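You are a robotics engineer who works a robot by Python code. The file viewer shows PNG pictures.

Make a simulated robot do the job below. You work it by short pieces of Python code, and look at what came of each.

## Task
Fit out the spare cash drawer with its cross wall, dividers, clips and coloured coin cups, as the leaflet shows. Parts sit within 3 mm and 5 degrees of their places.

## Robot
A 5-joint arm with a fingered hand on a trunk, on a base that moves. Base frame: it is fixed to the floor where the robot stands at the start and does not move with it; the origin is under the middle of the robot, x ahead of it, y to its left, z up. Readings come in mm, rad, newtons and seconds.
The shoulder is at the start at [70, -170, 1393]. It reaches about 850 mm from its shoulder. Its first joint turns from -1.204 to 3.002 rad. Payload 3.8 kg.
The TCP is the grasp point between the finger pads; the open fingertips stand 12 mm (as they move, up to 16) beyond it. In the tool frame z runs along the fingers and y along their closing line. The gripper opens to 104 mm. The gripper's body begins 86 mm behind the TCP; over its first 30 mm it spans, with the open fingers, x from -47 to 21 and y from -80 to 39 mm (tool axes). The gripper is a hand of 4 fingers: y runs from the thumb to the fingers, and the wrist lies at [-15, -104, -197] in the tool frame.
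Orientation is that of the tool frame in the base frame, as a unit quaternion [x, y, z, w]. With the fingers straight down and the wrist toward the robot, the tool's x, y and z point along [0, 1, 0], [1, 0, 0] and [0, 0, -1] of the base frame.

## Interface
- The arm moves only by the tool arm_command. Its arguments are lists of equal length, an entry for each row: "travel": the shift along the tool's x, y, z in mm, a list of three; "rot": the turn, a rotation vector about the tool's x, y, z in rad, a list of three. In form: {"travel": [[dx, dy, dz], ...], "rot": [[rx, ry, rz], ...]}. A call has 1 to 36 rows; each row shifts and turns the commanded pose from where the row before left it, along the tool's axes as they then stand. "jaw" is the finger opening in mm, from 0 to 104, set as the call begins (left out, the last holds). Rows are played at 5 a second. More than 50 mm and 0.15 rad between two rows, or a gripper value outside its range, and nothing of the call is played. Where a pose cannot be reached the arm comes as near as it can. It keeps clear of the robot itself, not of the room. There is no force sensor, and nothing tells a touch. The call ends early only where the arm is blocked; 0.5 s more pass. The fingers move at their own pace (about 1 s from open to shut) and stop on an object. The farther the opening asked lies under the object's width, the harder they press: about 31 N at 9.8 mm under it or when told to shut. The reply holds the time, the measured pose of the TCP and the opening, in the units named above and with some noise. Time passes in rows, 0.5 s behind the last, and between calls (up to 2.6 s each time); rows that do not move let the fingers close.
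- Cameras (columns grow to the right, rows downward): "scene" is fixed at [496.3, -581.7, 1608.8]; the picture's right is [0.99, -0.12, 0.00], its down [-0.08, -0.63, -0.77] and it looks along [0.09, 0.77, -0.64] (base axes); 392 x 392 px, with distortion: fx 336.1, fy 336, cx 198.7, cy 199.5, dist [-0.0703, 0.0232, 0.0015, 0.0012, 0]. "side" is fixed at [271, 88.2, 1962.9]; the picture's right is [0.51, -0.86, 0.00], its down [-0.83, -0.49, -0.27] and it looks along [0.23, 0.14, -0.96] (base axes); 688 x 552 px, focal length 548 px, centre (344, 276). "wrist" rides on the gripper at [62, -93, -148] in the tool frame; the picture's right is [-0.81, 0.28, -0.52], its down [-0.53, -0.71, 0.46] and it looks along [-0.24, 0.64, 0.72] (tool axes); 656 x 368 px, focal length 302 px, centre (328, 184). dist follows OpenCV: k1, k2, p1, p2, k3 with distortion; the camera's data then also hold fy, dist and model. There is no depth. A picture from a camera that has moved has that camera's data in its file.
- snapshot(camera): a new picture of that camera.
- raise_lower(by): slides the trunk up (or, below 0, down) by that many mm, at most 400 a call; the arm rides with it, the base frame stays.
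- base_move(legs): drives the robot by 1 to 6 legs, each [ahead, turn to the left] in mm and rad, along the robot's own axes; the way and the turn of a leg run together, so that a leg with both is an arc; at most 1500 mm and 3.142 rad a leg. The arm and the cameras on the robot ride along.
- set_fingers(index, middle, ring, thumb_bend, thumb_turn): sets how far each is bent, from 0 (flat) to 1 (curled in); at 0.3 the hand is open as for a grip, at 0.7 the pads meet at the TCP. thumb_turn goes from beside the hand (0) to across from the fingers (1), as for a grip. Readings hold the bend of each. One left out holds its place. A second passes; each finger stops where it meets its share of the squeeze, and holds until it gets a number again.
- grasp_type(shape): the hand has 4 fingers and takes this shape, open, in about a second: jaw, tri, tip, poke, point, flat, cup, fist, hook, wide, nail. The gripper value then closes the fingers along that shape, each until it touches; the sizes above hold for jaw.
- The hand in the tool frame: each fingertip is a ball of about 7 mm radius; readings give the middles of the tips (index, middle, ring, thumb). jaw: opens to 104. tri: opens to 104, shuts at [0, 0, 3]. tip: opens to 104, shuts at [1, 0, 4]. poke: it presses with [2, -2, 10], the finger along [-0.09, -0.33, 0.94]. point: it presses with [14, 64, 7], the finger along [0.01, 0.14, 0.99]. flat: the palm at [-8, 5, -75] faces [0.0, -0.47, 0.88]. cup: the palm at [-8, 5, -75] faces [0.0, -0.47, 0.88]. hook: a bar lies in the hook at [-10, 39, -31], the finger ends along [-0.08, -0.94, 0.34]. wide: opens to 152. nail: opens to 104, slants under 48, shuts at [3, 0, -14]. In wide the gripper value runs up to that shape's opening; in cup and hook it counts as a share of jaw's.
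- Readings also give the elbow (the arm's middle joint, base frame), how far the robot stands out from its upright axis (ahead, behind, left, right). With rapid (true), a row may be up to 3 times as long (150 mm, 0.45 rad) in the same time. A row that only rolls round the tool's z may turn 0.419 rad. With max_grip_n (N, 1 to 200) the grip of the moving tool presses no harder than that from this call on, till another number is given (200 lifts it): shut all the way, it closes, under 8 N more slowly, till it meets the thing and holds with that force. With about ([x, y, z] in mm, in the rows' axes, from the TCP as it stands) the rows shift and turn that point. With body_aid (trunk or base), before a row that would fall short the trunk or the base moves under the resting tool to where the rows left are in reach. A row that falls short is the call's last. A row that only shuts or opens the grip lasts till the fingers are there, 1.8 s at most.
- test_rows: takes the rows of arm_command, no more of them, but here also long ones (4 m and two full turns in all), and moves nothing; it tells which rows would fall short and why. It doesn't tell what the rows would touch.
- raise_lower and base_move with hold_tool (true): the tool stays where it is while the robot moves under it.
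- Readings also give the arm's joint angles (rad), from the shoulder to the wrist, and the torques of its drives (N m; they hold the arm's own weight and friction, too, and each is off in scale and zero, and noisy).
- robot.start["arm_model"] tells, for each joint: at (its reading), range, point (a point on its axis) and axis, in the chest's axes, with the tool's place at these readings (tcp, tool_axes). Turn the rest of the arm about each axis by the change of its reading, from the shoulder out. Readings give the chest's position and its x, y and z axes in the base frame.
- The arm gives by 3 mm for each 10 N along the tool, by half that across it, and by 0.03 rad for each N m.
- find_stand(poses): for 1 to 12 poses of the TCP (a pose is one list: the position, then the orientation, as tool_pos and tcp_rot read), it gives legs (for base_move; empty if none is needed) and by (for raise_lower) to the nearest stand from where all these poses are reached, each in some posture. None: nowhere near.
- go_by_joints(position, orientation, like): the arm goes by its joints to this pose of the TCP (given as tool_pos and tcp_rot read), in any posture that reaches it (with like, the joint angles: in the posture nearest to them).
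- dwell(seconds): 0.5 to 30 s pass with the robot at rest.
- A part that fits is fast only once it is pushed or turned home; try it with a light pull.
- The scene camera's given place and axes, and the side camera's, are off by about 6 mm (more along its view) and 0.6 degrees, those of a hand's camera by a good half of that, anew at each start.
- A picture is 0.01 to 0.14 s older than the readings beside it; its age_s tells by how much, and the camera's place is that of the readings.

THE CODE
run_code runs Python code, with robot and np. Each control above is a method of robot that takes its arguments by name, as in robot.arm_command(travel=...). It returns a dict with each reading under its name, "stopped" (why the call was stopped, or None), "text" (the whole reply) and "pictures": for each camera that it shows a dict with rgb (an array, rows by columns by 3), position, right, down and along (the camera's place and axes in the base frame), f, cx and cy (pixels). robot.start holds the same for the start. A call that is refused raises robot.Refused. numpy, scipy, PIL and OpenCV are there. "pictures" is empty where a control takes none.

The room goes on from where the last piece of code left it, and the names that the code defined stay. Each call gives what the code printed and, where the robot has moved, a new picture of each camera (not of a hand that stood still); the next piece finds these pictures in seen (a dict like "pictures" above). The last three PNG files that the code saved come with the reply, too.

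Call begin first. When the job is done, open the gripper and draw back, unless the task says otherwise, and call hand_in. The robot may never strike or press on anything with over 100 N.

Request:
begin()

```text
The code runs in /workdir/runs/start0.
t: 0.0
tool_pos: [387.6, -315.0, 1028.6]
tcp_rot: [0.707, 0.707, -0.001, 0.001]
opening: 103.5
shape: jaw
bend: [0.3, 0.3, 0.3, 0.3, 0.97]
fingertips: [[6.0, 58.0, 3.0], [-10.3, 58.6, 3.9], [-28.4, 59.3, -0.3], [0.4, -59.0, 1.8]]
joint angles: [-0.925, 1.977, 0.0, 2.292, 0.0, -0.721, 1.977]
joint torques: [8.15, 6.48, 0.2, 0.74, -0.09, -0.21, 0.04]
elbow: [191.8, -477.7, 1451.4]
trunk travel left (down, up): [-846.0, 94.0]
robot x, y, heading: [3.4, -1.2, -0.004]
stands out: [463.0, 272.0, 309.0, 561.0]
chest position: [0.4, -0.5, 1393.1]
chest axes: [[1.0, 0.0, 0.0], [0.0, 1.0, 0.0003], [0.0, -0.0003, 1.0]]
at 0 s; pictures: scene, wrist, side
```

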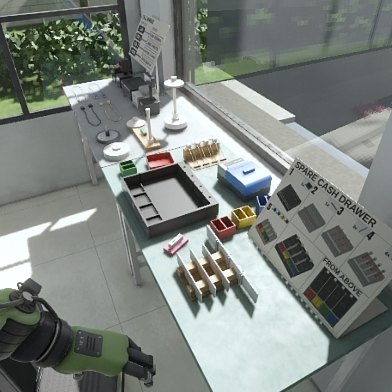

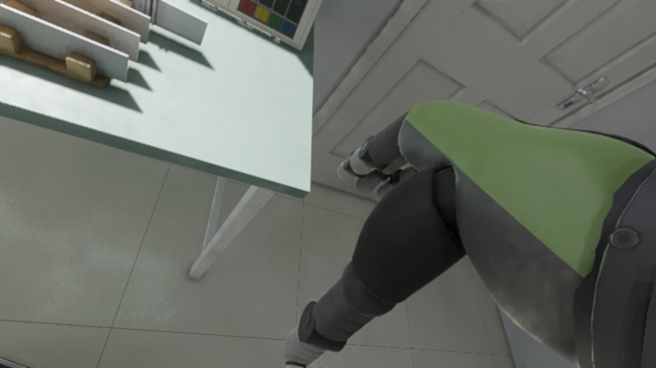

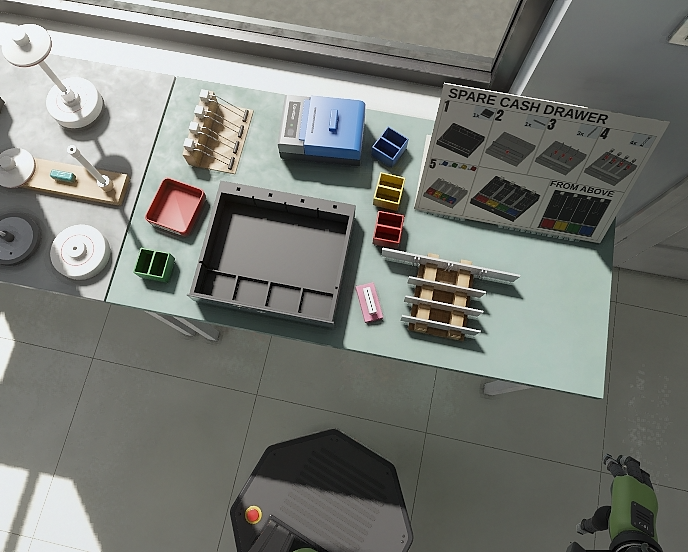

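```python
import numpy as np, cv2, json
from PIL import Image
print(robot.start.keys())
for k,v in robot.start.items():
    if k!='pictures': print(k, v)
for k,p in robot.start['pictures'].items():
    print(k,{a:(b if a!='rgb' else b.shape) for a,b in p.items()})
def crop(rgb,x0,y0,x1,y1,s,name):
    im=Image.fromarray(np.asarray(rgb).astype(np.uint8)).crop((x0,y0,x1,y1)).resize((int((x1-x0)*s),int((y1-y0)*s)),Image.BICUBIC); im.save(name)
P=robot.start['pictures']
crop(P['side']['rgb'],410,70,680,260,5,'a.png')
crop(P['side']['rgb'],120,70,420,350,4,'b.png')
crop(P['scene']['rgb'],100,120,392,350,4.5,'c.png')
```

```text
dict_keys(['stopped', 'text', 't', 'tool_pos', 'tcp_rot', 'opening', 'shape', 'bend', 'fingertips', 'joint angles', 'joint torques', 'elbow', 'trunk travel left (down, up)', 'robot x, y, heading', 'stands out', 'chest position', 'chest axes', 'pictures', 'arm_model'])
stopped None
text t: 0.0
tool_pos: [387.6, -315.0, 1028.6]
tcp_rot: [0.707, 0.707, -0.001, 0.001]
opening: 103.5
shape: jaw
bend: [0.3, 0.3, 0.3, 0.3, 0.97]
fingertips: [[6.0, 58.0, 3.0], [-10.3, 58.6, 3.9], [-28.4, 59.3, -0.3], [0.4, -59.0, 1.8]]
joint angles: [-0.925, 1.977, 0.0, 2.292, 0.0, -0.721, 1.977]
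joint torques: [8.15, 6.48, 0.2, 0.74, -0.09, -0.21, 0.04]
elbow: [191.8, -477.7, 1451.4]
trunk travel left (down, up): [-846.0, 94.0]
robot x, y, heading: [3.4, -1.2, -0.004]
stands out: [463.0, 272.0, 309.0, 561.0]
chest position: [0.4, -0.5, 1393.1]
chest axes: [[1.0, 0.0, 0.0], [0.0, 1.0, 0.0003], [0.0, -0.0003, 1.0]]
t 0.0
tool_pos [387.6, -315.0, 1028.6]
tcp_rot [0.707, 0.707, -0.001, 0.001]
opening 103.5
shape jaw
bend [0.3, 0.3, 0.3, 0.3, 0.97]
fingertips [[6.0, 58.0, 3.0], [-10.3, 58.6, 3.9], [-28.4, 59.3, -0.3], [0.4, -59.0, 1.8]]
joint angles [-0.925, 1.977, 0.0, 2.292, 0.0, -0.721, 1.977]
joint torques [8.15, 6.48, 0.2, 0.74, -0.09, -0.21, 0.04]
elbow [191.8, -477.7, 1451.4]
trunk travel left (down, up) [-846.0, 94.0]
robot x, y, heading [3.4, -1.2, -0.004]
stands out [463.0, 272.0, 309.0, 561.0]
chest position [0.4, -0.5, 1393.1]
chest axes [[1.0, 0.0, 0.0], [0.0, 1.0, 0.0003], [0.0, -0.0003, 1.0]]
arm_model {'at': [-0.92502, 1.97763, 0.0, 2.29232, 0.0, -0.72152, 1.97763], 'range': [[-1.15192, 2.96706], [-0.40143, 2.56563], [0.0, 0.0], [0.03491, 2.51327], [0.0, 0.0], [-2.00713, 2.00713], [-3.00197, 3.00197]], 'point': [[69.9, -100.1, 0.1], [69.9, -169.2, 0.1], [102.1, -262.8, 24.4], [195.1, -481.0, 57.4], [236.0, -446.5, -21.6], [282.8, -329.6, -167.5], [315.9, -329.6, -211.5]], 'axis': [[0.0, -1.0, 0.0003], [-0.6019, 0.0002, 0.7986], [0.0, 0.0, 0.0], [0.7334, 0.3959, 0.5527], [0.0, 0.0, 0.0], [0.7334, 0.3959, 0.5527], [0.6019, -0.0001, -0.7986]], 'slides': [False, False, False, False, False, False, False], 'tcp': [387.3, -314.6, -364.8], 'tool_axes': [[-0.0001, 1.0, -0.0002], [1.0, 0.0001, 0.0001], [0.0001, -0.0002, -1.0]]}
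scene {'position': array([ 496.3, -581.7, 1608.8]), 'right': array([ 0.9926, -0.1216,  0.    ]), 'down': array([-0.0773, -0.6312, -0.7718]), 'along': array([ 0.0939,  0.766 , -0.6359]), 'f': 336.1, 'cx': 198.7, 'cy': 199.5, 'fy': 336.0, 'dist': array([-0.0703,  0.0232,  0.0015,  0.0012,  0.    ]), 'model': 'radial', 'age_s': 0.051, 'rgb': (392, 392, 3)}
wrist {'position': array([ 295.4, -253.3, 1177.2]), 'right': array([ 0.2731, -0.8105,  0.5182]), 'down': array([-0.7129, -0.5321, -0.4566]), 'along': array([ 0.6459, -0.2447, -0.7232]), 'f': 302.1, 'cx': 328.0, 'cy': 184.0, 'age_s': 0.05, 'rgb': (368, 656, 3)}
side {'position': array([ 271. ,   88.2, 1962.9]), 'right': array([ 0.5084, -0.8611,  0.    ]), 'down': array([-0.8301, -0.4901, -0.2659]), 'along': array([ 0.229 ,  0.1352, -0.964 ]), 'f': 548.2, 'cx': 344.0, 'cy': 276.0, 'age_s': 0.055, 'rgb': (552, 688, 3)}
at 0 s; pictures: a.png, b.png, c.png
```

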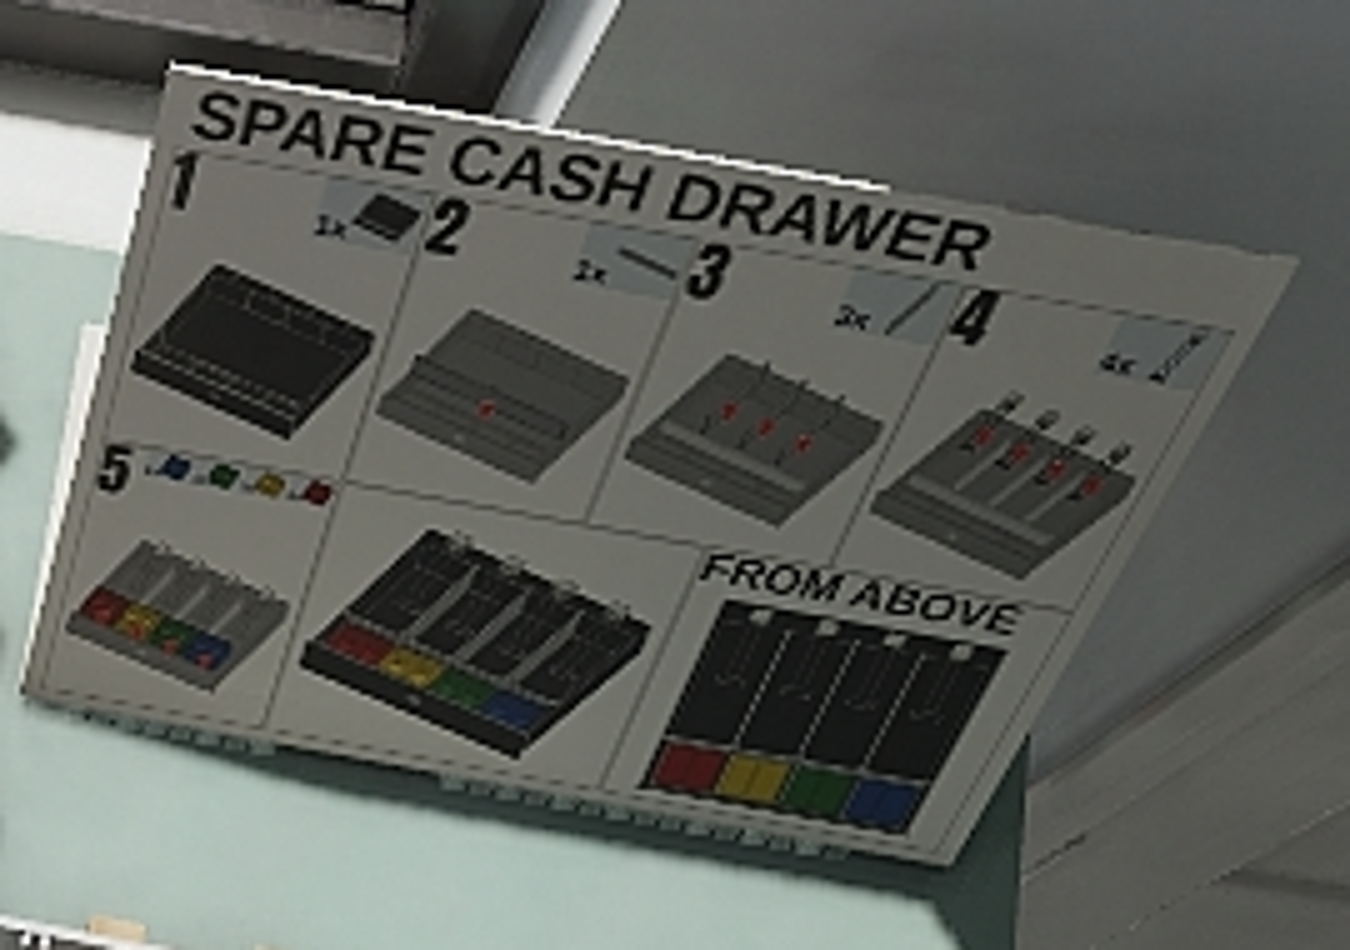

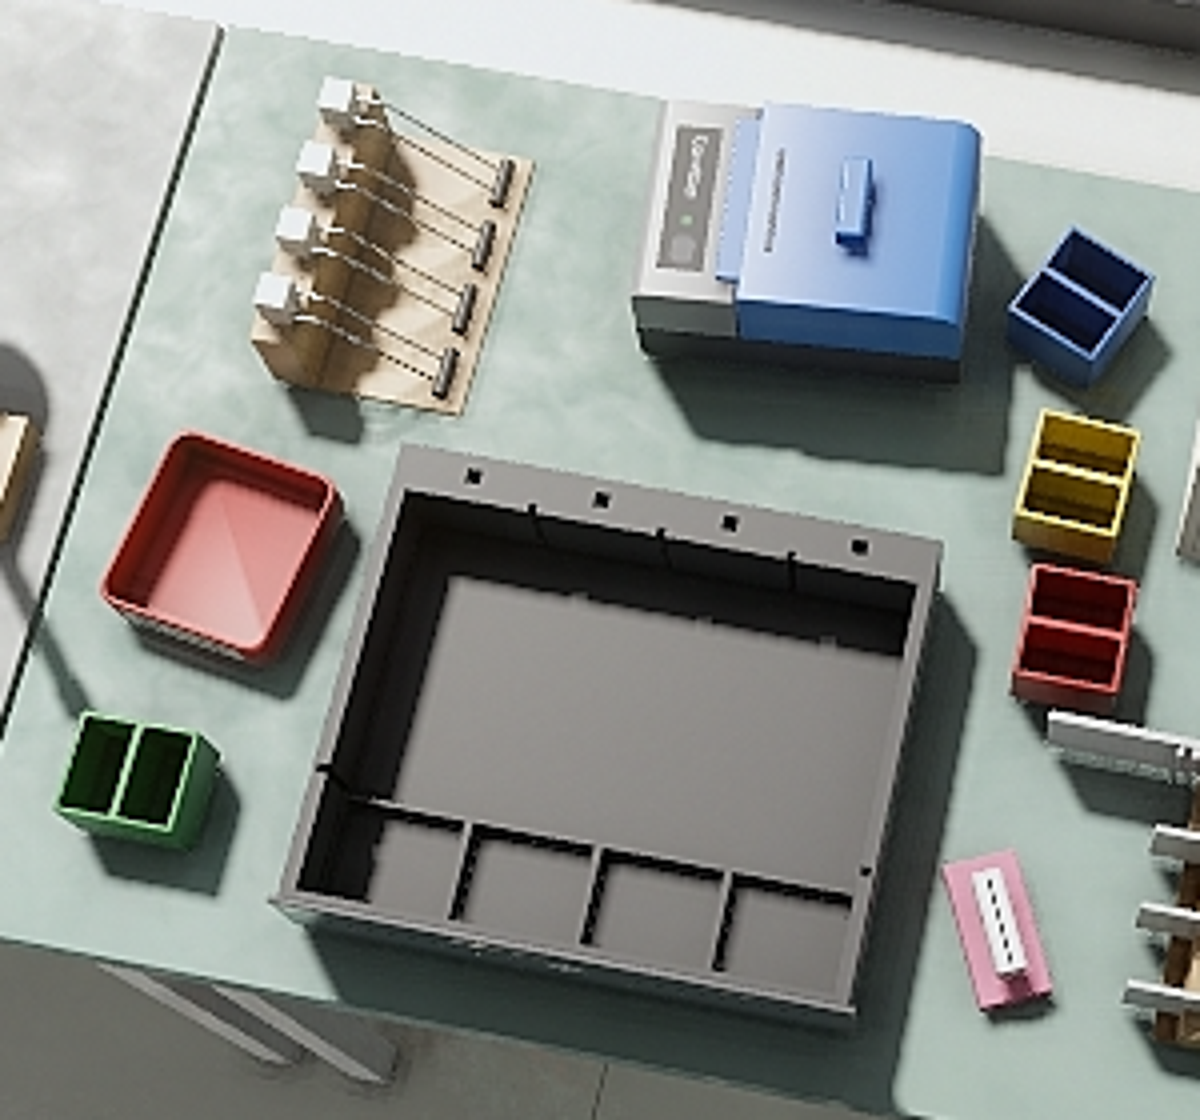

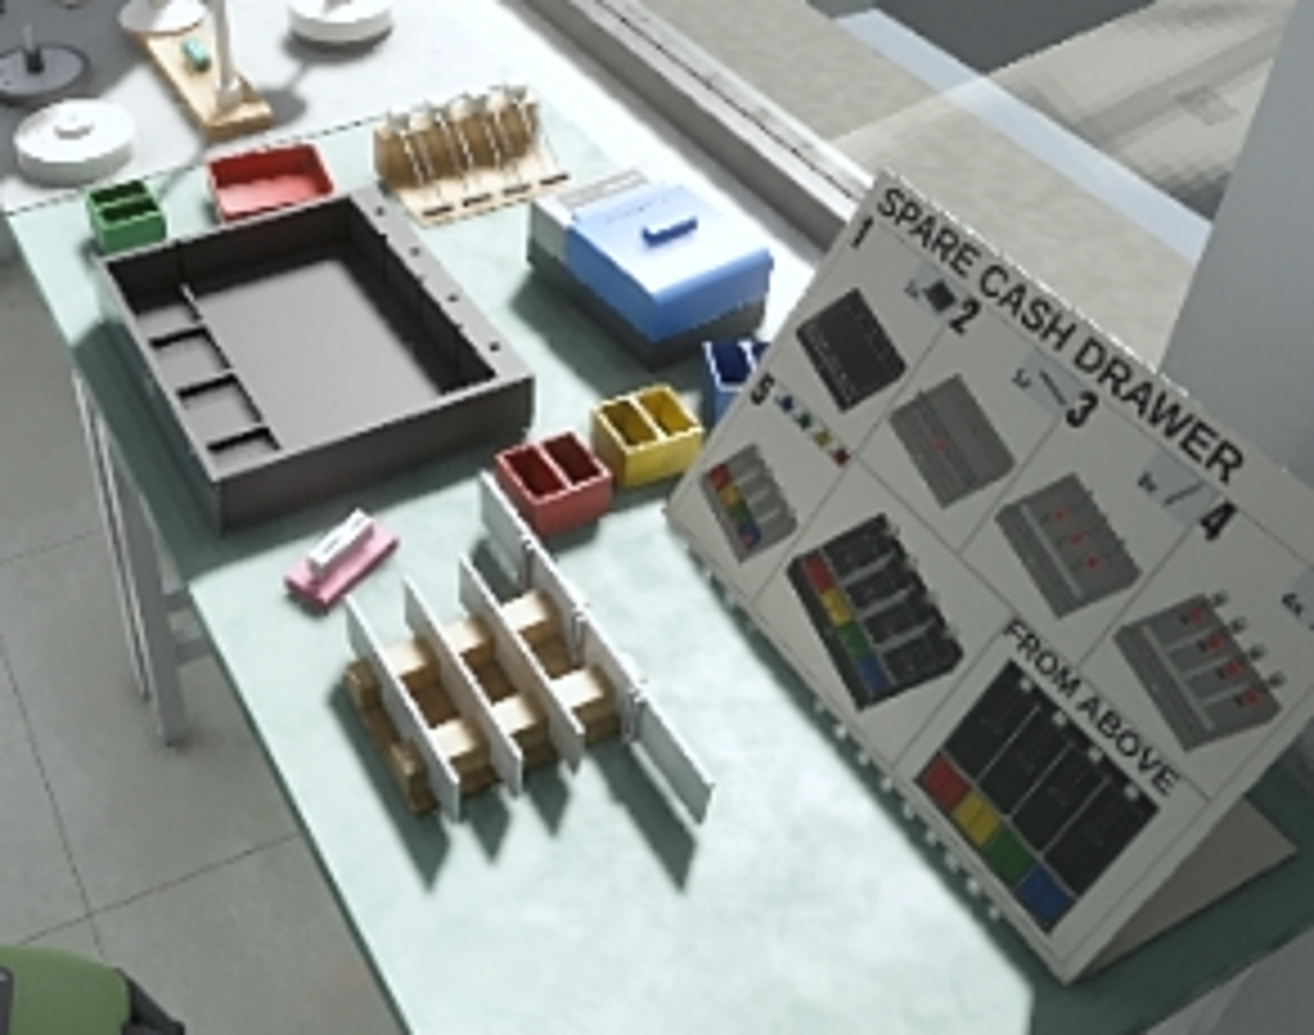

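```python
from scipy.spatial.transform import Rotation as Rot
from scipy.optimize import least_squares
np.set_printoptions(precision=1,suppress=True,linewidth=160)
def camR(c): return np.array([c['right'],c['down'],c['along']],float)
def proj(c,X):
    X=np.atleast_2d(np.asarray(X,float)); Y=(X-np.array(c['position']))@camR(c).T
    x=Y[:,0]/Y[:,2]; y=Y[:,1]/Y[:,2]
    if 'dist' in c and c['dist'] is not None:
        k1,k2,p1,p2,k3=c['dist']; r2=x*x+y*y; d=1+k1*r2+k2*r2**2+k3*r2**3
        x,y=x*d+2*p1*x*y+p2*(r2+2*x*x), y*d+p1*(r2+2*y*y)+2*p2*x*y
    return np.c_[c['cx']+c['f']*x, c['cy']+c.get('fy',c['f'])*y]
def ray(c,uv):
    x=(uv[0]-c['cx'])/c['f']; y=(uv[1]-c['cy'])/c.get('fy',c['f'])
    if 'dist' in c and c['dist'] is not None:
        x,y=cv2.undistortPoints(np.array([[[x,y]]],float),np.eye(3),np.array(c['dist'],float))[0,0]
    d=camR(c).T@np.array([x,y,1.]); return np.array(c['position'],float), d/np.linalg.norm(d)
def onz(c,uv,z):
    o,d=ray(c,uv); return o+d*(z-o[2])/d[2]
def tri(obs):
    A=np.zeros((3,3)); b=np.zeros(3)
    for c,uv in obs:
        o,d=ray(c,uv); M=np.eye(3)-np.outer(d,d); A+=M; b+=M@o
    X=np.linalg.solve(A,b)
    return X,[np.round(proj(c,X)[0]-uv,1) for c,uv in obs]
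S0=P['side']; C0=P['scene']
def sb(x,y): return (120+x/4,70+y/4)
def sc(x,y): return (100+x/4.5,120+y/4.5)
for n,a,b in [('drawer FR top',sb(855,1012),sc(218,484)),('drawer BR top',sb(941,541),sc(533,376)),('drawer FL top',sb(272,902),sc(92,258)),('drawer BL top',sb(402,446),sc(374,184)),
  ('hole4',sb(860,547),sc(494,346)),('hole1',sb(474,476),sc(381,211)),('table FR',(603,398),(214,392)),('tableFL',(107,300),sc(3,214)),
  ('crosswall R top',(520,276),sc(713,786)),('crosswall L top',(383,249),sc(484,470))]:
    print(n,tri([(S0,a),(C0,b)]))
crop(P['side']['rgb'],370,230,540,360,7,'a.png')
crop(P['wrist']['rgb'],0,0,330,200,4,'b.png')
```

```text
drawer FR top (array([433.9, 210.1, 852.2]), [array([-0.6,  1.9]), array([ 1.2, -0.5])])
drawer BR top (array([679.5, 303.2, 851.5]), [array([-0.9,  2.4]), array([ 1.4, -0.7])])
drawer FL top (array([328.8, 499.9, 854.3]), [array([-0.7,  2.2]), array([ 1.2, -0.4])])
drawer BL top (array([578.3, 587. , 853.2]), [array([-0.6,  1.7]), array([ 0.9, -0.4])])
hole4 (array([653.4, 338.6, 855.2]), [array([-0.8,  2.1]), array([ 1.3, -0.6])])
hole1 (array([582. , 542.4, 853.7]), [array([-0.8,  2.3]), array([ 1.2, -0.5])])
table FR (array([ 566. , -316.4,  878.8]), [array([-0.8,  3.2]), array([ 2.9, -1.4])])
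tableFL (array([230.1, 664.7, 799.4]), [array([-1.2,  4. ]), array([ 2. , -0.7])])
crosswall R top (array([722.6, -76. , 844. ]), [array([-0.6,  1.5]), array([ 1.2, -0.5])])
crosswall L top (array([624.8, 202.1, 851.6]), [array([-0.6,  1.6]), array([ 1.1, -0.5])])
at 0 s; pictures: a.png, b.png
```

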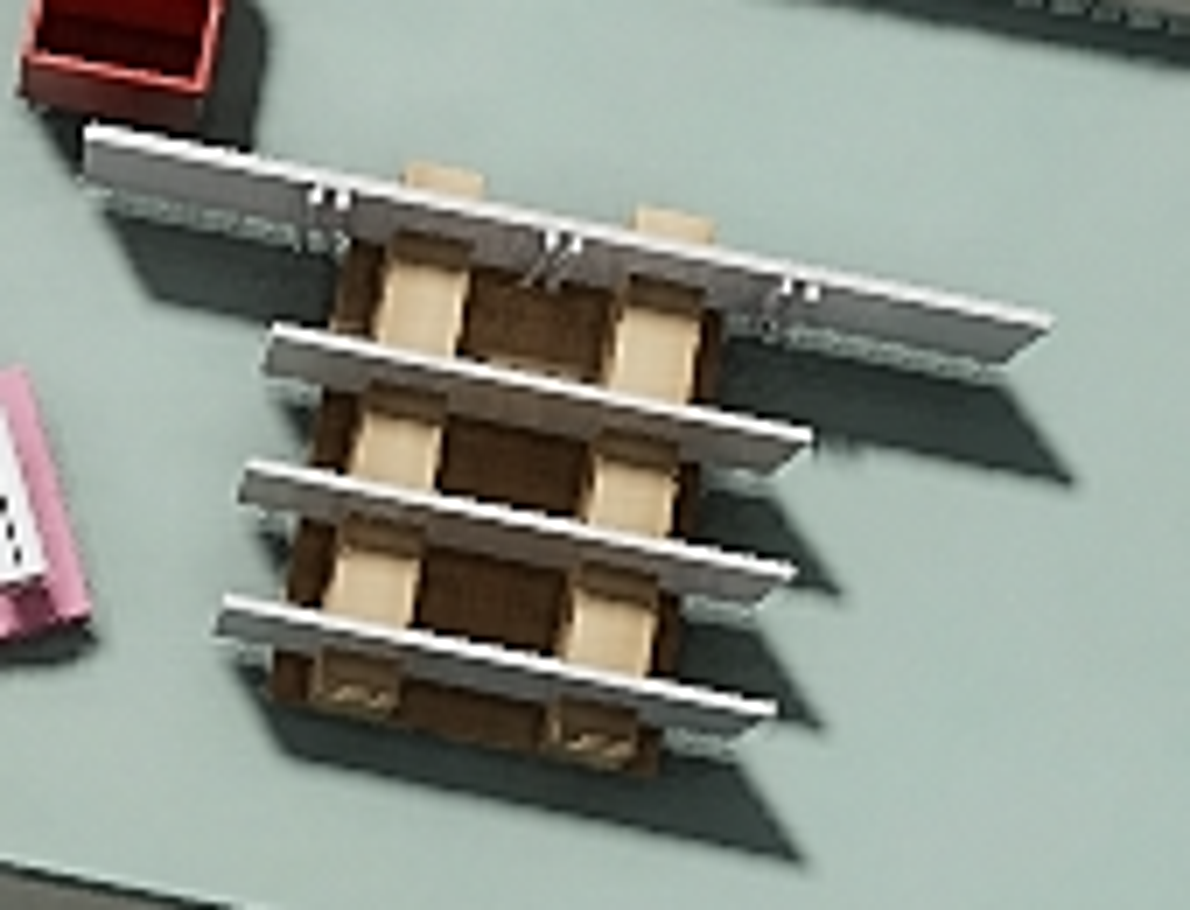

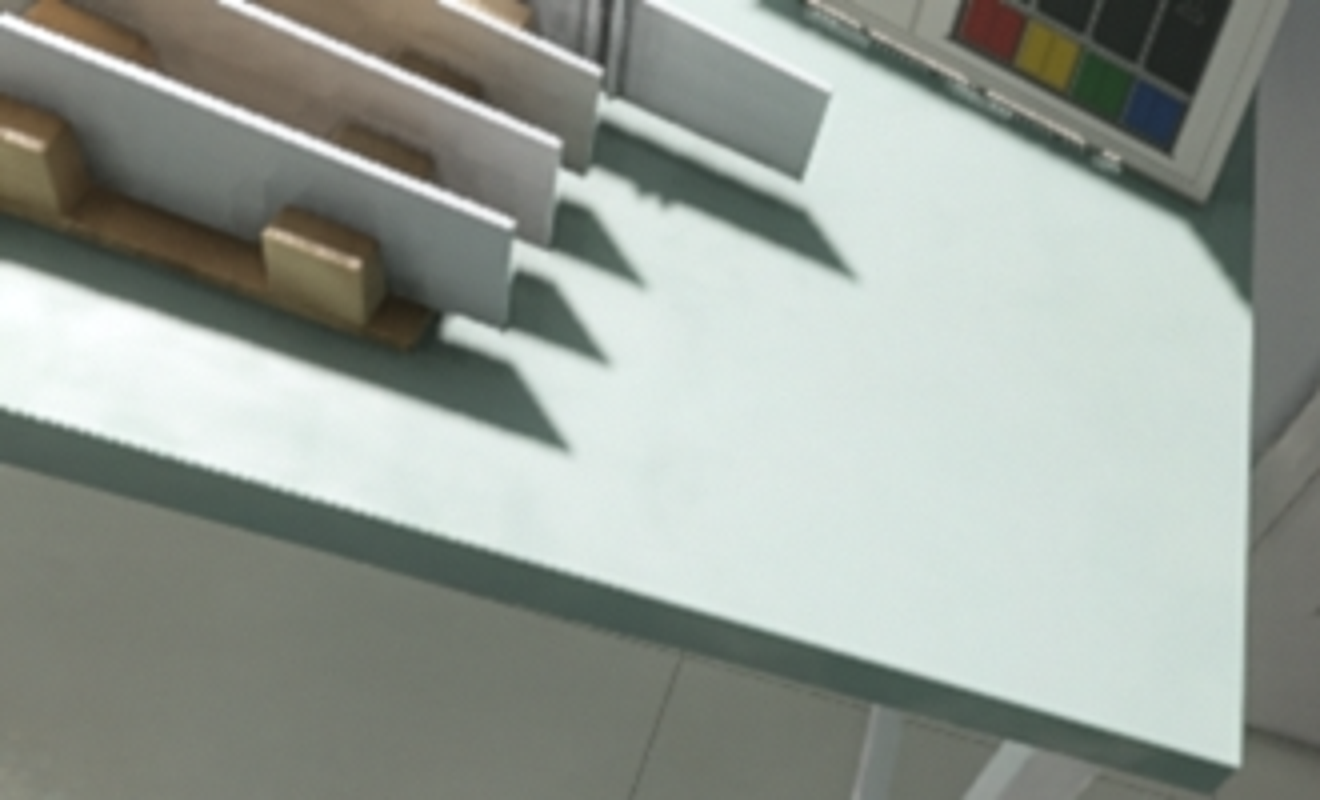

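```python
import time
AM=robot.start['arm_model']; JI=[0,1,3,5,6]
AT=np.array(AM['at'])[JI]; PT=np.array(AM['point'])[JI]; AX=np.array(AM['axis'])[JI]; AX=AX/np.linalg.norm(AX,axis=1)[:,None]
RG=np.array(AM['range'])[JI]; T0=np.array(AM['tcp']); R0=Rot.from_matrix(np.array(AM['tool_axes']).T).as_matrix()
def rodr(a,t):
    K=np.array([[0,-a[2],a[1]],[a[2],0,-a[0]],[-a[1],a[0],0]]); return np.eye(3)+np.sin(t)*K+(1-np.cos(t))*K@K
def fk(q,full=False):
    R=np.eye(3); t=np.zeros(3); pts=[]; axs=[]
    for i in range(5):
        pts.append(R@PT[i]+t); axs.append(R@AX[i])
        Ri=rodr(AX[i],q[i]-AT[i]); t=R@(PT[i]-Ri@PT[i])+t; R=R@Ri
    if full: return R@T0+t,R@R0,np.array(pts),np.array(axs)
    return R@T0+t,R@R0
def Rdown(yaw):  # tool y along yaw (deg), z down
    a=np.radians(yaw); y=np.array([np.cos(a),np.sin(a),0]); z=np.array([0,0,-1.]); return np.c_[np.cross(y,z),y,z]
def ik6(p,R,q0=None,h0=None):
    # p in robot frame (z absolute); returns q, chest height
    q=np.array(AT if q0 is None else q0,float); h=p[2]+365 if h0 is None else h0
    for it in range(60):
        pp,RR,pts,axs=fk(q,True); e=np.r_[p-pp-[0,0,h],300*Rot.from_matrix(R@RR.T).as_rotvec()]
        if np.linalg.norm(e)<0.05: break
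        J=np.zeros((6,6)); J[:3,:5]=np.cross(axs,pp-pts).T; J[3:,:5]=300*axs.T; J[2,5]=300
        d=np.linalg.solve(J.T@J+4*np.eye(6),J.T@e); d*=min(1,0.4/np.abs(d).max())
        q=np.clip(q+d[:5],RG[:,0],RG[:,1]); h+=300*d[5]
    return q,h,np.linalg.norm(e)
def ikall(p,R,n=8):
    rs=np.random.RandomState(0); out=[]
    for k in range(n):
        q0=AT if k==0 else rs.uniform(RG[:,0],RG[:,1])
        q,h,e=ik6(p,R,q0,p[2]-fk(q0)[0][2])
        if e<0.1 and not any(np.abs(q-o[0]).max()<0.02 for o in out): out.append((q,h))
    return out
t=time.time()
for yaw in [-90,-45,0,45,90,135,180]:
    print('yaw',yaw)
    for x in [300,450,600]:
        s=''
        for y in [-450,-300,-150,0,150]:
            o=ikall(np.array([x,y,850.]),Rdown(yaw),5)
            s+='%-16s'%(','.join('%d'%h for q,h in o) or '-')
        print('  ',x,s)
print(time.time()-t)
```

```text
yaw -90
   300 1359            -               -               -               -               
   450 -               -               -               -               -               
   600 -               -               -               -               -               
yaw -45
   300 1297,1411       -               -               -               -               
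   450 1453            -               -               -               -               
   600 1332            -               -               -               -               
yaw 0
   300 1343            1253            -               -               -               
   450 1232            1187            -               -               -               
   600 1103            -               -               -               -               
yaw 45
   300 1312            1281            -               -               -               
   450 1185,660        1154            -               -               -               
   600 -               -               -               -               -               
yaw 90
   300 -               1271,686        1063,960        -               -               
   450 1111,798        1064,883        -               -               -               
   600 -               -               -               -               -               
yaw 135
   300 -               -               -               -               -               
   450 -               -               -               -               -               
   600 -               -               -               -               -               
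yaw 180
   300 -               -               -               -               -               
   450 1340            -               -               -               -               
   600 -               -               -               -               -               
20.31598472595215
at 0 s; pictures: none, as the robot has not moved
```

```python
np.set_printoptions(precision=3,suppress=True,linewidth=200)
p0,Rz0,pts0,axs0=fk(np.zeros(5),True)
print(p0,Rz0,pts0,axs0,RG,sep='\n')
SH=np.array([69.9,-169.2,0.1])
WOFF=R0.T@(PT[3]-T0); A6=R0.T@AX[4]; print(WOFF,A6)
```

```text
[  34.8   -154.406 -843.312]
[[-0.     0.799 -0.602]
 [ 1.    -0.    -0.   ]
 [-0.    -0.602 -0.799]]
[[  69.9   -100.1      0.1  ]
 [  69.917 -169.2      0.108]
 [  99.605 -169.356 -339.445]
 [  69.985 -169.402 -622.845]
 [  70.019 -169.376 -677.905]]
[[ 0. -1.  0.]
 [-1. -0. -0.]
 [ 0. -1.  0.]
 [ 0. -1.  0.]
 [ 0. -0. -1.]]
[[-1.152  2.967]
 [-0.401  2.566]
 [ 0.035  2.513]
 [-2.007  2.007]
 [-3.002  3.002]]
[ -15.029 -104.482 -197.307] [-0.     0.602  0.799]
at 0 s; pictures: none, as the robot has not moved
```

```python
import matplotlib; matplotlib.use('Agg'); import matplotlib.pyplot as plt
EU=np.array([29.7,-339.6]); EF=np.array([-29.7,-283.4]); L1=np.linalg.norm(EU); L2=np.linalg.norm(EF)
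def wrap(a): return (a+np.pi)%(2*np.pi)-np.pi
def ik_an(W,R,br):
    # W (...,3) wrist rel. shoulder in chest axes. returns q(...,5), err (rad, out of plane), margin
    W=np.asarray(W,float); d2=(W**2).sum(-1)
    c=(d2-L1**2-L2**2)/(2*L1*L2); ok=np.abs(c)<=1
    aU=np.arctan2(EU[0],-EU[1]); aF=np.arctan2(EF[0],-EF[1])
    q3=np.arccos(np.clip(c,-1,1))+aU-aF
    wx=EU[0]+L2*np.sin(aF+q3); wr=-EU[1]+L2*np.cos(aF+q3)
    s=-W[...,1]/wr; ok&=np.abs(s)<=1
    q1=np.arcsin(np.clip(s,-1,1)); q1=np.pi-q1 if br else q1
    q0=wrap(np.arctan2(W[...,0],-W[...,2])-np.arctan2(wx,wr*np.cos(q1))-0.9)+0.9
    def Ry(v,a): return np.stack([v[...,0]*np.cos(a)+v[...,2]*np.sin(a),v[...,1]+0*a,-v[...,0]*np.sin(a)+v[...,2]*np.cos(a)],-1)
    def Rx(v,a): return np.stack([v[...,0]+0*a,v[...,1]*np.cos(a)-v[...,2]*np.sin(a),v[...,1]*np.sin(a)+v[...,2]*np.cos(a)],-1)
    def tof(v): return Ry(Rx(Ry(np.broadcast_to(v,W.shape),q0),q1),q3)
    a=tof(R@A6); err=np.arcsin(np.clip(a[...,1],-1,1)); q5=np.arctan2(a[...,0],-a[...,2])
    xx=Ry(tof(R[:,0]),q5); q6=np.arctan2(xx[...,0],xx[...,1])
    q=np.stack([q0,q1,q3,q5,q6],-1)
    m=np.minimum(q-RG[:,0],RG[:,1]-q).min(-1); m=np.where(ok,m,-9)
    return q,err,m
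def heights(p,R,hs=np.arange(560,1487,4.)):
    W=(np.asarray(p,float)+R@WOFF-SH)[None]-hs[:,None]*np.array([0,0,1.]); out=[]
    for br in (0,1):
        q,e,m=ik_an(W,R,br)
        for i in np.where((e[:-1]*e[1:]<0)&(m[:-1]>0)&(m[1:]>0)&(np.abs(e[:-1]-e[1:])<0.3))[0]:
            f=e[i]/(e[i]-e[i+1]); h=hs[i]+f*(hs[i+1]-hs[i]); w=W[i]+f*(W[i+1]-W[i])
            qq,ee,mm=ik_an(w[None]+np.r_[np.zeros((1,3)),np.eye(3)*0.5],R,br)
            out.append(dict(h=h,q=qq[0],m=mm[0],g=(ee[1:]-ee[0])/0.5*1000,br=br))
    return out
print(heights([387.3,-314.6,1028.3],Rdown(0)))
xs=np.arange(100,800,12.); ys=np.arange(-750,300,12.)
fig,ax=plt.subplots(3,4,figsize=(18,12))
for a,yaw in zip(ax.flat,[-180,-150,-120,-90,-60,-30,0,30,60,90,120,150]):
    H=np.full((len(xs),len(ys)),np.nan)
    for i,x in enumerate(xs):
        for j,y in enumerate(ys):
            o=[k for k in heights([x,y,850],Rdown(yaw),np.arange(900,1487,8.)) if k['m']>0.03]
            if o: H[i,j]=max(k['h'] for k in o)
    im=a.imshow(H,origin='lower',extent=[ys[0],ys[-1],xs[0],xs[-1]],vmin=900,vmax=1490,cmap='turbo'); a.invert_xaxis(); a.set_title('yaw %d'%yaw); a.grid(alpha=.3)
fig.colorbar(im); fig.tight_layout(); fig.savefig('a.png',dpi=85); plt.close()
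```

```text
Traceback (most recent call last):
  File "code5", line 2, in <module>
    import matplotlib; matplotlib.use('Agg'); import matplotlib.pyplot as plt
    ^^^^^^^^^^^^^^^^^
ModuleNotFoundError: No module named 'matplotlib'
at 0 s; pictures: none, as the robot has not moved
```

```python
EU=np.array([29.7,-339.6]); EF=np.array([-29.7,-283.4]); L1=np.linalg.norm(EU); L2=np.linalg.norm(EF)
def wrap(a): return (a+np.pi)%(2*np.pi)-np.pi
def ik_an(W,R,br):
    W=np.asarray(W,float); d2=(W**2).sum(-1)
    c=(d2-L1**2-L2**2)/(2*L1*L2); ok=np.abs(c)<=1
    aU=np.arctan2(EU[0],-EU[1]); aF=np.arctan2(EF[0],-EF[1])
    q3=np.arccos(np.clip(c,-1,1))+aU-aF
    wx=EU[0]+L2*np.sin(aF+q3); wr=-EU[1]+L2*np.cos(aF+q3)
    s=-W[...,1]/wr; ok&=np.abs(s)<=1
    q1=np.arcsin(np.clip(s,-1,1)); q1=np.pi-q1 if br else q1
    q0=wrap(np.arctan2(W[...,0],-W[...,2])-np.arctan2(wx,wr*np.cos(q1))-0.9)+0.9
    def Ry(v,a): return np.stack([v[...,0]*np.cos(a)+v[...,2]*np.sin(a),v[...,1]+0*a,-v[...,0]*np.sin(a)+v[...,2]*np.cos(a)],-1)
    def Rx(v,a): return np.stack([v[...,0]+0*a,v[...,1]*np.cos(a)-v[...,2]*np.sin(a),v[...,1]*np.sin(a)+v[...,2]*np.cos(a)],-1)
    def tof(v): return Ry(Rx(Ry(np.broadcast_to(v,W.shape),q0),q1),q3)
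    a=tof(R@A6); err=np.arcsin(np.clip(a[...,1],-1,1)); q5=np.arctan2(a[...,0],-a[...,2])
    xx=Ry(tof(R[:,0]),q5); q6=np.arctan2(xx[...,0],xx[...,1])
    q=np.stack([q0,q1,q3,q5,q6],-1)
    m=np.minimum(q-RG[:,0],RG[:,1]-q).min(-1); m=np.where(ok,m,-9)
    return q,err,m
def heights(p,R,hs=np.arange(560,1487,4.)):
    W=(np.asarray(p,float)+R@WOFF-SH)[None]-hs[:,None]*np.array([0,0,1.]); out=[]
    for br in (0,1):
        q,e,m=ik_an(W,R,br)
        for i in np.where((e[:-1]*e[1:]<0)&(m[:-1]>0)&(m[1:]>0)&(np.abs(e[:-1]-e[1:])<0.3))[0]:
            f=e[i]/(e[i]-e[i+1]); h=hs[i]+f*(hs[i+1]-hs[i]); w=W[i]+f*(W[i+1]-W[i])
            qq,ee,mm=ik_an(w[None]+np.r_[np.zeros((1,3)),np.eye(3)*0.5],R,br)
            out.append(dict(h=h,q=qq[0],m=mm[0],g=(ee[1:]-ee[0])/0.5*1000,br=br))
    return out
print(heights([387.3,-314.6,1028.3],Rdown(0)))
xs=np.arange(750,150,-50.); ys=np.arange(150,-750,-40.)
for yaw in [-180,-160,-135,-110,-90,-60,-30,0,30,60,90,120,150]:
    print('yaw',yaw); print('     '+''.join('%5d'%y for y in ys))
    for x in xs:
        s=''; any_=False
        for y in ys:
            o=[k for k in heights([x,y,850],Rdown(yaw),np.arange(900,1487,6.)) if k['m']>0.02]
            if o: k=max(o,key=lambda k:k['h']); s+='%4d%s'%(k['h']-850,"'" if k['br'] else ' '); any_=True
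            else: s+='   . '
        if any_: print('%4d '%x+s)
```

```text
.    .    .    .    .    .    .    .    .  370  449  498  522    .   65  105    . 
 500    .    .    .    .    .    .    .    .    .    .    .    .    .    .  370  454  513  558  584    .    .    .   72 
 450    .    .    .    .    .    .    .    .    .    .    .    .    .  339  434  499  552  597  628    .    .    .    . 
 400    .    .    .    .    .    .    .    .    .    .    .    .    .  397  468  525  574  621    .    .    .    .    . 
 350    .    .    .    .    .    .    .    .    .    .    .    .    .  424  484  535  582  630    .    .    .    .    . 
 300    .    .    .    .    .    .    .    .    .    .    .    .    .  432  484  529  575  624    .    .    .    .    . 
 250    .    .    .    .    .    .    .    .    .    .    .    .    .  422  463  500  542  593    .    .    .    .    . 
 200    .    .    .    .    .    .    .    .    .    .    .    .    .    .    .    .    .    .    .  527  511  494    . 
yaw -30
       150  110   70   30  -10  -50  -90 -130 -170 -210 -250 -290 -330 -370 -410 -450 -490 -530 -570 -610 -650 -690 -730
 700    .    .    .    .    .    .    .    .    .    .    .    .    .  357   91   65   69    .    .    .    .    .    . 
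 650    .    .    .    .    .    .    .    .    .    .    .    .  289  488    .    .    .    .    .    .    .    .    . 
 600    .    .    .    .    .    .    .    .    .    .    .    .  425  554    .    .    .    .    .    .    .    .    . 
 550    .    .    .    .    .    .    .    .    .    .    .  308  482  595    .    .    .    .    .    .    .    .    . 
 500    .    .    .    .    .    .    .    .    .    .    .  384  513  618    .    .    .    .    .    .    .    .    . 
 450    .    .    .    .    .    .    .    .    .    .    .  419  527  626    .    .    .    .    .    .  371' 340' 289'
 400    .    .    .    .    .    .    .    .    .    .    .  433  525  616    .    .  430' 430' 427' 417' 401' 375' 336'
 350    .    .    .    .    .    .    .    .    .    .    .  430  506  586  420' 436'   .    .    .    .    .    .  374'
 300    .    .    .    .    .    .    .    .    .    .    .  407  460  515  617  475  487  492  489  480  464    .    . 
 250    .    .    .    .    .    .    .    .    .    .    .    .    .    .    .    .  572  551  536  520  499  474  439 
 200    .    .    .    .    .    .    .    .    .    .    .    .    .    .    .    .    .  622  589  562  535  504  466 
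yaw 0
       150  110   70   30  -10  -50  -90 -130 -170 -210 -250 -290 -330 -370 -410 -450 -490 -530 -570 -610 -650 -690 -730
 650    .    .    .    .    .    .    .    .    .    .    .    .    .    .  201' 178' 134'   .    .    .    .    .    . 
 600    .    .    .    .    .    .    .    .    .    .    .    .    .  268' 263' 253' 236' 205' 141'   .    .    .    . 
 550    .    .    .    .    .    .    .    .    .    .    .    .  303' 307' 308' 304' 296' 279' 250' 198'   .    .    . 
 500    .    .    .    .    .    .    .    .    .    .    .  318' 328' 337' 343' 345' 342' 332' 314' 282' 227'   .    . 
 450    .    .    .    .    .    .    .    .    .    .    .  333' 349' 364' 375' 382' 383' 377' 363' 340' 302' 234'   . 
 400    .    .    .    .    .    .    .    .    .    .  321' 345' 369' 391' 407' 417'   .  418' 407' 387' 356' 308' 201'
 350    .    .    .    .    .    .    .    .    .    .    .  359'   .    .    .    .    .    .    .    .    .  359' 289'
 300    .    .    .    .    .    .    .    .    .    .    .    .  436  466  484  494  496  492  481    .  437    .    . 
 250    .    .    .    .    .    .    .    .    .    .    .  462  497  517  529  534  532  526  513  494  467  429    . 
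 200    .    .    .    .    .    .  510  489  485  505  528  546  559  567  571  571  565  556  540  519  491  452  397 
yaw 30
       150  110   70   30  -10  -50  -90 -130 -170 -210 -250 -290 -330 -370 -410 -450 -490 -530 -570 -610 -650 -690 -730
 700    .    .  347    .    .    .    .    .    .    .    .    .    .    .    .    .    .    .    .    .    .    .    . 
 650    .    .  495  330    .    .    .    .    .    .    .    .    .    .    .    .    .    .    .    .    .    .    . 
 600    .    .  569  451    .    .    .    .    .    .    .    .    .    .    .    .    .    .    .    .    .    .    . 
 550    .    .  617  507  355    .    .    .    .    .    .  152' 193' 212' 217' 209' 182'  93'   .    .    .    .    . 
 500    .    .    .  540  418    .    .    .    .    .  206' 250' 277' 293' 299' 297' 284' 258' 208'   .    .    .    . 
 450    .    .    .  555  450    .    .    .    .  218' 274' 309' 333' 349' 357' 357' 349' 331' 301' 247'   .    .    . 
 400    .    .    .    .    .  338    .    .    .  272' 319' 353' 377' 394' 403' 404' 398' 385' 361' 323' 256'   .    . 
 350    .    .    .    .    .    .    .    .    .    .  354' 390'   .    .  442'   .    .    .  406' 374' 324' 219'   . 
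 300    .    .    .    .    .    .    .    .    .    .  386'   .    .    .    .  476    .    .    .    .    .  297'   . 
 250    .    .    .    .    .    .    .    .    .    .  420  455  479  494  502  503  499    .    .  442    .    .    . 
 200    .    .    .    .    .    .    .    .    .    .    .  484    .  518  525  526  520  509  490    .  425    .    . 
yaw 60
       150  110   70   30  -10  -50  -90 -130 -170 -210 -250 -290 -330 -370 -410 -450 -490 -530 -570 -610 -650 -690 -730
 500    .    .    .    .    .    .    .    .    .    .    .  105' 195' 218' 221' 204' 153'   .    .    .    .    .    . 
 450    .    .    .    .    .    .    .    .    .    .  227' 275' 301' 314' 316' 309' 288' 250' 150'   .    .    .    . 
 400    .    .    .    .    .    .    .    .    .  256' 310' 343' 363' 374' 376' 371' 356' 331' 288' 191'   .    .    . 
 350    .    .    .    .    .    .    .    .  249' 319' 361' 389' 407' 417' 420' 416' 404' 383' 351' 297'   .    .    . 
 300    .    .    .    .    .    .    .    .    .  359' 397' 423' 440' 450'   .  450' 439' 421'   .    .  274'   .    . 
 250    .    .    .    .    .    .    .    .    .  388'   .    .    .    .    .    .    .    .    .    .    .    .    . 
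yaw 90
       150  110   70   30  -10  -50  -90 -130 -170 -210 -250 -290 -330 -370 -410 -450 -490 -530 -570 -610 -650 -690 -730
 450    .    .    .    .    .    .    .    .    .    .    .  194' 250' 270' 273' 261' 227'   .    .    .    .    .    . 
 400    .    .    .    .    .    .    .    .    .    .  269' 315' 340' 351' 353' 345' 326' 290' 212'   .    .    .    . 
 350    .    .    .    .    .    .    .    .    .  293' 345' 375' 394' 403'   .    .    .    .    .    .    .    .    . 
 300    .    .    .    .    .    .    .    .  285' 351' 390'   .    .    .    .    .    .    .    .    .    .    .    . 
 250    .    .    .    .    .    .    .    .  335' 387'   .    .    .    .    .    .    .    .    .    .    .    .    . 
yaw 120
       150  110   70   30  -10  -50  -90 -130 -170 -210 -250 -290 -330 -370 -410 -450 -490 -530 -570 -610 -650 -690 -730
 450    .    .    .    .    .    .    .    .    .    .    .    .  258' 291'   .    .    .    .    .    .    .    .    . 
 400    .    .    .    .    .    .    .    .    .    .    .  317' 353'   .    .    .    .    .    .    .    .    .    . 
 350    .    .    .    .    .    .    .    .    .    .  340'   .    .    .    .    .    .    .    .    .    .    .    . 
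 300    .    .    .    .    .    .    .    .    .  337'   .    .    .    .    .    .    .    .    .    .    .    .    . 
 250    .    .    .    .    .    .    .    .  302'   .    .    .    .    .    .    .    .    .    .    .    .    .    . 
 200    .    .    .    .    .    .    .    .  349'   .    .    .    .    .    .    .    .    .    .    .    .    .    . 
yaw 150
       150  110   70   30  -10  -50  -90 -130 -170 -210 -250 -290 -330 -370 -410 -450 -490 -530 -570 -610 -650 -690 -730
 300    .    .    .  576    .    .    .    .    .    .    .    .    .    .    .    .    .    .    .    .    .    .    . 
 200    .    .    .    .  612    .    .    .    .    .    .    .    .    .    .    .    .    .    .    .    .    .    .
at 0 s; pictures: none, as the robot has not moved
```

```python
xs=np.arange(750,150,-50.); ys=np.arange(-50,-800,-50.)
print('     '+''.join('%5d'%y for y in ys))
for yaw in [-180,-160,-135,-110,-90,-70]:
    print('yaw',yaw)
    for x in xs:
        s=''; any_=False
        for y in ys:
            o=[k for k in heights([x,y,850],Rdown(yaw),np.arange(900,1487,6.)) if k['m']>0.02]
            if o: k=max(o,key=lambda k:k['h']); s+='%4d%s'%(k['h']-850,"'" if k['br'] else ' '); any_=True
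            else: s+='   . '
        if any_: print('%4d '%x+s)
r=robot.test_rows(travel=[[0,0,-50],[0,0,-50],[0,0,-50]],rot=[[0,0,0]]*3); print(r['text'])
r=robot.test_rows(travel=[[0,0,20]]*5,rot=[[0,0,0]]*5); print(r['text'])
r=robot.test_rows(travel=[[0,20,0]]*8,rot=[[0,0,0]]*8); print(r['text'])
r=robot.test_rows(travel=[[20,0,0]]*8,rot=[[0,0,0]]*8); print(r['text'])
```

```text
-50 -100 -150 -200 -250 -300 -350 -400 -450 -500 -550 -600 -650 -700 -750
yaw -180
 500    .    .    .    .    .    .  471    .    .    .    .    .    .    .    . 
 450    .    .    .    .    .    .    .    .    .  428    .    .    .    .    . 
 350    .    .    .    .    .    .    .    .    .    .    .    .  348    .    . 
yaw -160
 400    .    .    .    .    .    .    .    .  547  533  493  412    .    .    . 
 350    .    .    .    .    .    .    .  618  627    .    .  522  448    .    . 
 300    .    .    .    .    .    .  631    .    .    .    .    .    .    .    . 
 200    .    .    .    .    .  616    .    .    .    .    .    .    .    .    . 
yaw -135
 400    .    .    .    .    .    .    .    .    .    .  481  469  416    .    . 
 350    .    .    .    .    .    .    .    .    .  557  573  562  525  459    . 
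 300    .    .    .    .    .    .    .    .  577  618  631  618    .    .    . 
 250    .    .    .    .    .    .    .  556  623    .    .    .    .    .    . 
 200    .    .    .    .    .    .    .  592    .    .    .    .    .    .    . 
yaw -110
 450    .    .    .    .    .    .    .    .    .    .  382  412  394    .    . 
 400    .    .    .    .    .    .    .    .    .  456  502  521  512  470  376 
 350    .    .    .    .    .    .    .    .  463  527  566  583  576    .   85 
 300    .    .    .    .    .    .    .    .  516  572  609  627  620    .    . 
 250    .    .    .    .    .    .    .    .  548  602    .    .    .    .    . 
 200    .    .    .    .    .    .    .  499  568  620    .    .    .    .    . 
yaw -90
 500    .    .    .    .    .    .    .    .    .    .  357  401  394    .    . 
 450    .    .    .    .    .    .    .    .    .  423  478  506  506  465  369 
 400    .    .    .    .    .    .    .    .  425  494  540  567  569    .   70 
 350    .    .    .    .    .    .    .    .  478  537  580  608  613    .    . 
 300    .    .    .    .    .    .    .  436  509  563  606    .    .    .    . 
 250    .    .    .    .    .    .    .  459  525  577  621    .    .    .    . 
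 200    .    .    .    .    .    .    .  466  527  579  624    .    .    .    . 
yaw -70
 550    .    .    .    .    .    .    .    .    .  341  423  450  422  304    . 
 500    .    .    .    .    .    .    .    .  368  456  510  535    .   77  164 
 450    .    .    .    .    .    .    .  338  446  513  562  590    .    .   61 
 400    .    .    .    .    .    .    .  408  488  548  596  629    .    .    . 
 350    .    .    .    .    .    .    .  443  511  567  617    .    .    .    . 
 300    .    .    .    .    .    .  375  458  519  573  624    .    .    .    . 
 250    .    .    .    .    .    .    .  458  512  563  615    .    .    .    . 
 200    .    .    .    .    .    .    .  437  480  524  582    .    .    .    . 
would fall short: row 1, 2, 3 (row 1: the arm can't take that pose from this posture; short by 50.0 mm and 0.0 rad; no clear posture reaches the last pose from here; with body_aid the robot looks for a place from which the rows are in reach)
fingertips at the last pose, as now bent (base frame): [[445.0, -309.0, 1175.0], [446.0, -326.0, 1174.0], [446.0, -343.0, 1178.0], [328.0, -315.0, 1176.0]]
would fall short: row 1, 2, 3, 4, 5 (row 1: the arm can't take that pose from this posture; short by 19.0 mm and 0.0 rad; the last pose is in reach with the trunk moved by -100.0 mm; with body_aid the robot looks for a place from which the rows are in reach)
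fingertips at the last pose, as now bent (base frame): [[445.0, -309.0, 925.0], [446.0, -326.0, 924.0], [446.0, -343.0, 928.0], [328.0, -315.0, 926.0]]
would fall short: row 1, 2, 3, 4, 5, 6, 7, 8 (row 1: the arm can't take that pose from this posture; short by 11.0 mm and 0.0 rad; no clear posture reaches the last pose from here; with body_aid the robot looks for a place from which the rows are in reach)
fingertips at the last pose, as now bent (base frame): [[605.0, -309.0, 1025.0], [606.0, -326.0, 1024.0], [606.0, -343.0, 1028.0], [488.0, -315.0, 1026.0]]
would fall short: row 1, 2, 3, 4, 5, 6, 7, 8 (row 1: the arm can't take that pose from this posture; short by 18.0 mm and 0.0 rad; another posture of the arm reaches the last pose; with body_aid the robot looks for a place from which the rows are in reach)
fingertips at the last pose, as now bent (base frame): [[445.0, -149.0, 1025.0], [446.0, -166.0, 1024.0], [446.0, -183.0, 1028.0], [328.0, -155.0, 1026.0]]
at 0 s; pictures: scene, wrist, side
```

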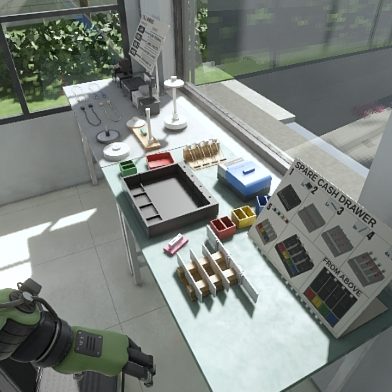

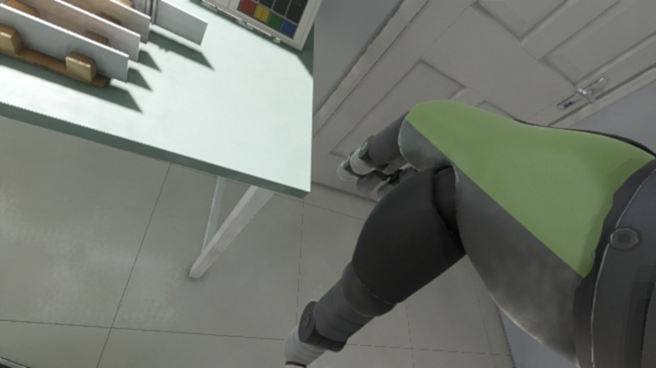

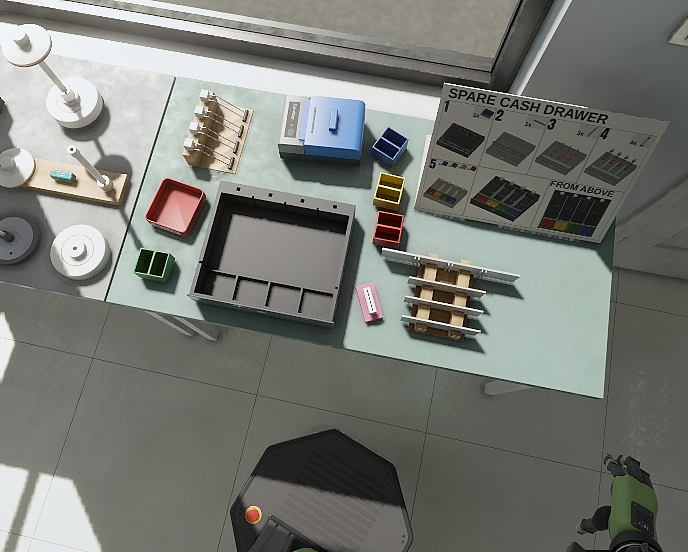

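```python
np.set_printoptions(precision=1,suppress=True,linewidth=200)
TA=np.radians(20.0); RT=rodr([0,0,1.],TA)
def toT(p): return np.asarray(p,float)@RT
def frT(p): return np.asarray(p,float)@RT.T
def sa(x,y): return (410+x/5,70+y/5)
for n,a,b in [('leaflet TL',sa(170,62),sc(884,170)),('leaflet BL',sa(22,697),sc(668,515)),('leaflet BR',sa(950,866),sc(1066,980)),
 ('red cup c1',sb(1014,672),sc(497,454)),('red cup c2',sb(1116,686),sc(538,500)),('red c3',sb(1137,580),sc(610,474)),('yel c2',sb(1116,532),sc(628,452)),
 ('green',sb(170,826),sc(100,226)),('box handle',sb(856,200),sc(669,226)),('clip near',sb(276,293),sc(398,121)),('clip far',sb(338,97),sc(499,97)),('roller near',sb(446,372),sc(438,212)),('roller far',sb(503,183),sc(554,179)),
 ('stand1',(88,153) if 0 else (74,150),(148,110)),('stand2',(20,33),(174,78))]:
    X,r=tri([(S0,a),(C0,b)]); print(n,toT(X),r)
for n,uv,z in [('table FR',(603,398),795),('table FL',(107,300),795),('table BL',(175,77),795),('door',(616,268),0),('door',(688,283),0),('legR',(485,392),0),('legL',(193,333),0),('legL2',(217,338),0),('base f1',(335,430),250),('base f2',(268,447),250),('base r',(396,466),250),('base l',(231,512),250),('base r2',(412,535),250),('floor edge',(688,552),0)]:
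    print(n,toT(onz(S0,uv,z)),onz(S0,uv,z))
```

```text
leaflet TL [ 931.7  -78.9 1061. ] [array([-1.3,  2.4]), array([ 1.4, -0.8])]
leaflet BL [783.1 -79.4 796.5] [array([-0.4,  1. ]), array([ 0.7, -0.3])]
leaflet BR [ 776.5 -498.1  802.4] [array([-0.5,  0.9]), array([ 0.9, -0.3])]
red cup c1 [681.4   0.6 836.9] [array([-0.7,  1.9]), array([ 1.2, -0.6])]
red cup c2 [684.3 -55.2 836.5] [array([-0.7,  1.7]), array([ 1.1, -0.5])]
red c3 [745.5 -56.5 837.6] [array([-0.9,  2.2]), array([ 1.4, -0.7])]
yel c2 [771.8 -40.6 835.7] [array([-1. ,  2.3]), array([ 1.5, -0.7])]
green [509.4 426.9 837.4] [array([-1.2,  3.9]), array([ 2. , -0.7])]
box handle [916.7 132.4 889.6] [array([-0.9,  2.2]), array([ 1.2, -0.6])]
clip near [817.  445.8 854.2] [array([-1.1,  3.5]), array([ 1.7, -0.8])]
clip far [934.2 441.6 857.5] [array([-2.1,  6.8]), array([ 3.1, -1.8])]
roller near [814.1 357.5 800.1] [array([-0.9,  2.6]), array([ 1.3, -0.6])]
roller far [938.8 352.2 804.4] [array([-0.9,  2.5]), array([ 1.3, -0.7])]
stand1 [700.3 611.9 983.8] [array([-0.9,  2.9]), array([ 1.3, -0.6])]
stand2 [ 890.7  749.9 1053.4] [array([-1.1,  4.5]), array([ 1.6, -0.9])]
table FR [ 441.3 -529.2  795. ] [ 595.7 -346.4  795. ]
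table FL [453.3 548.  795. ] [238.5 670.  795. ]
table BL [1023.9  550.1  795. ] [774.  867.1 795. ]
door [1033.4 -902.1    0. ] [1279.7 -494.3    0. ]
door [ 1024.  -1167.2     0. ] [1361.5 -746.6    0. ]
legR [ 492.7 -474.4    0. ] [ 625.2 -277.3    0. ]
legL [507.4 586.3   0. ] [276.2 724.4   0. ]
legL2 [505.6 496.7   0. ] [305.2 639.6   0. ]
base f1 [272.   15.3 250. ] [250.3 107.4 250. ]
base f2 [187.4 202.7 250. ] [106.7 254.6 250. ]
base r [ 204.3 -181.3  250. ] [ 254.  -100.5  250. ]
base l [ -7.9 268.6 250. ] [-99.3 249.7 250. ]
base r2 [  27.7 -256.1  250. ] [ 113.6 -231.2  250. ]
floor edge [  104.8 -1184.6     0. ] [  503.6 -1077.3     0. ]
at 0 s; pictures: none, as the robot has not moved
```

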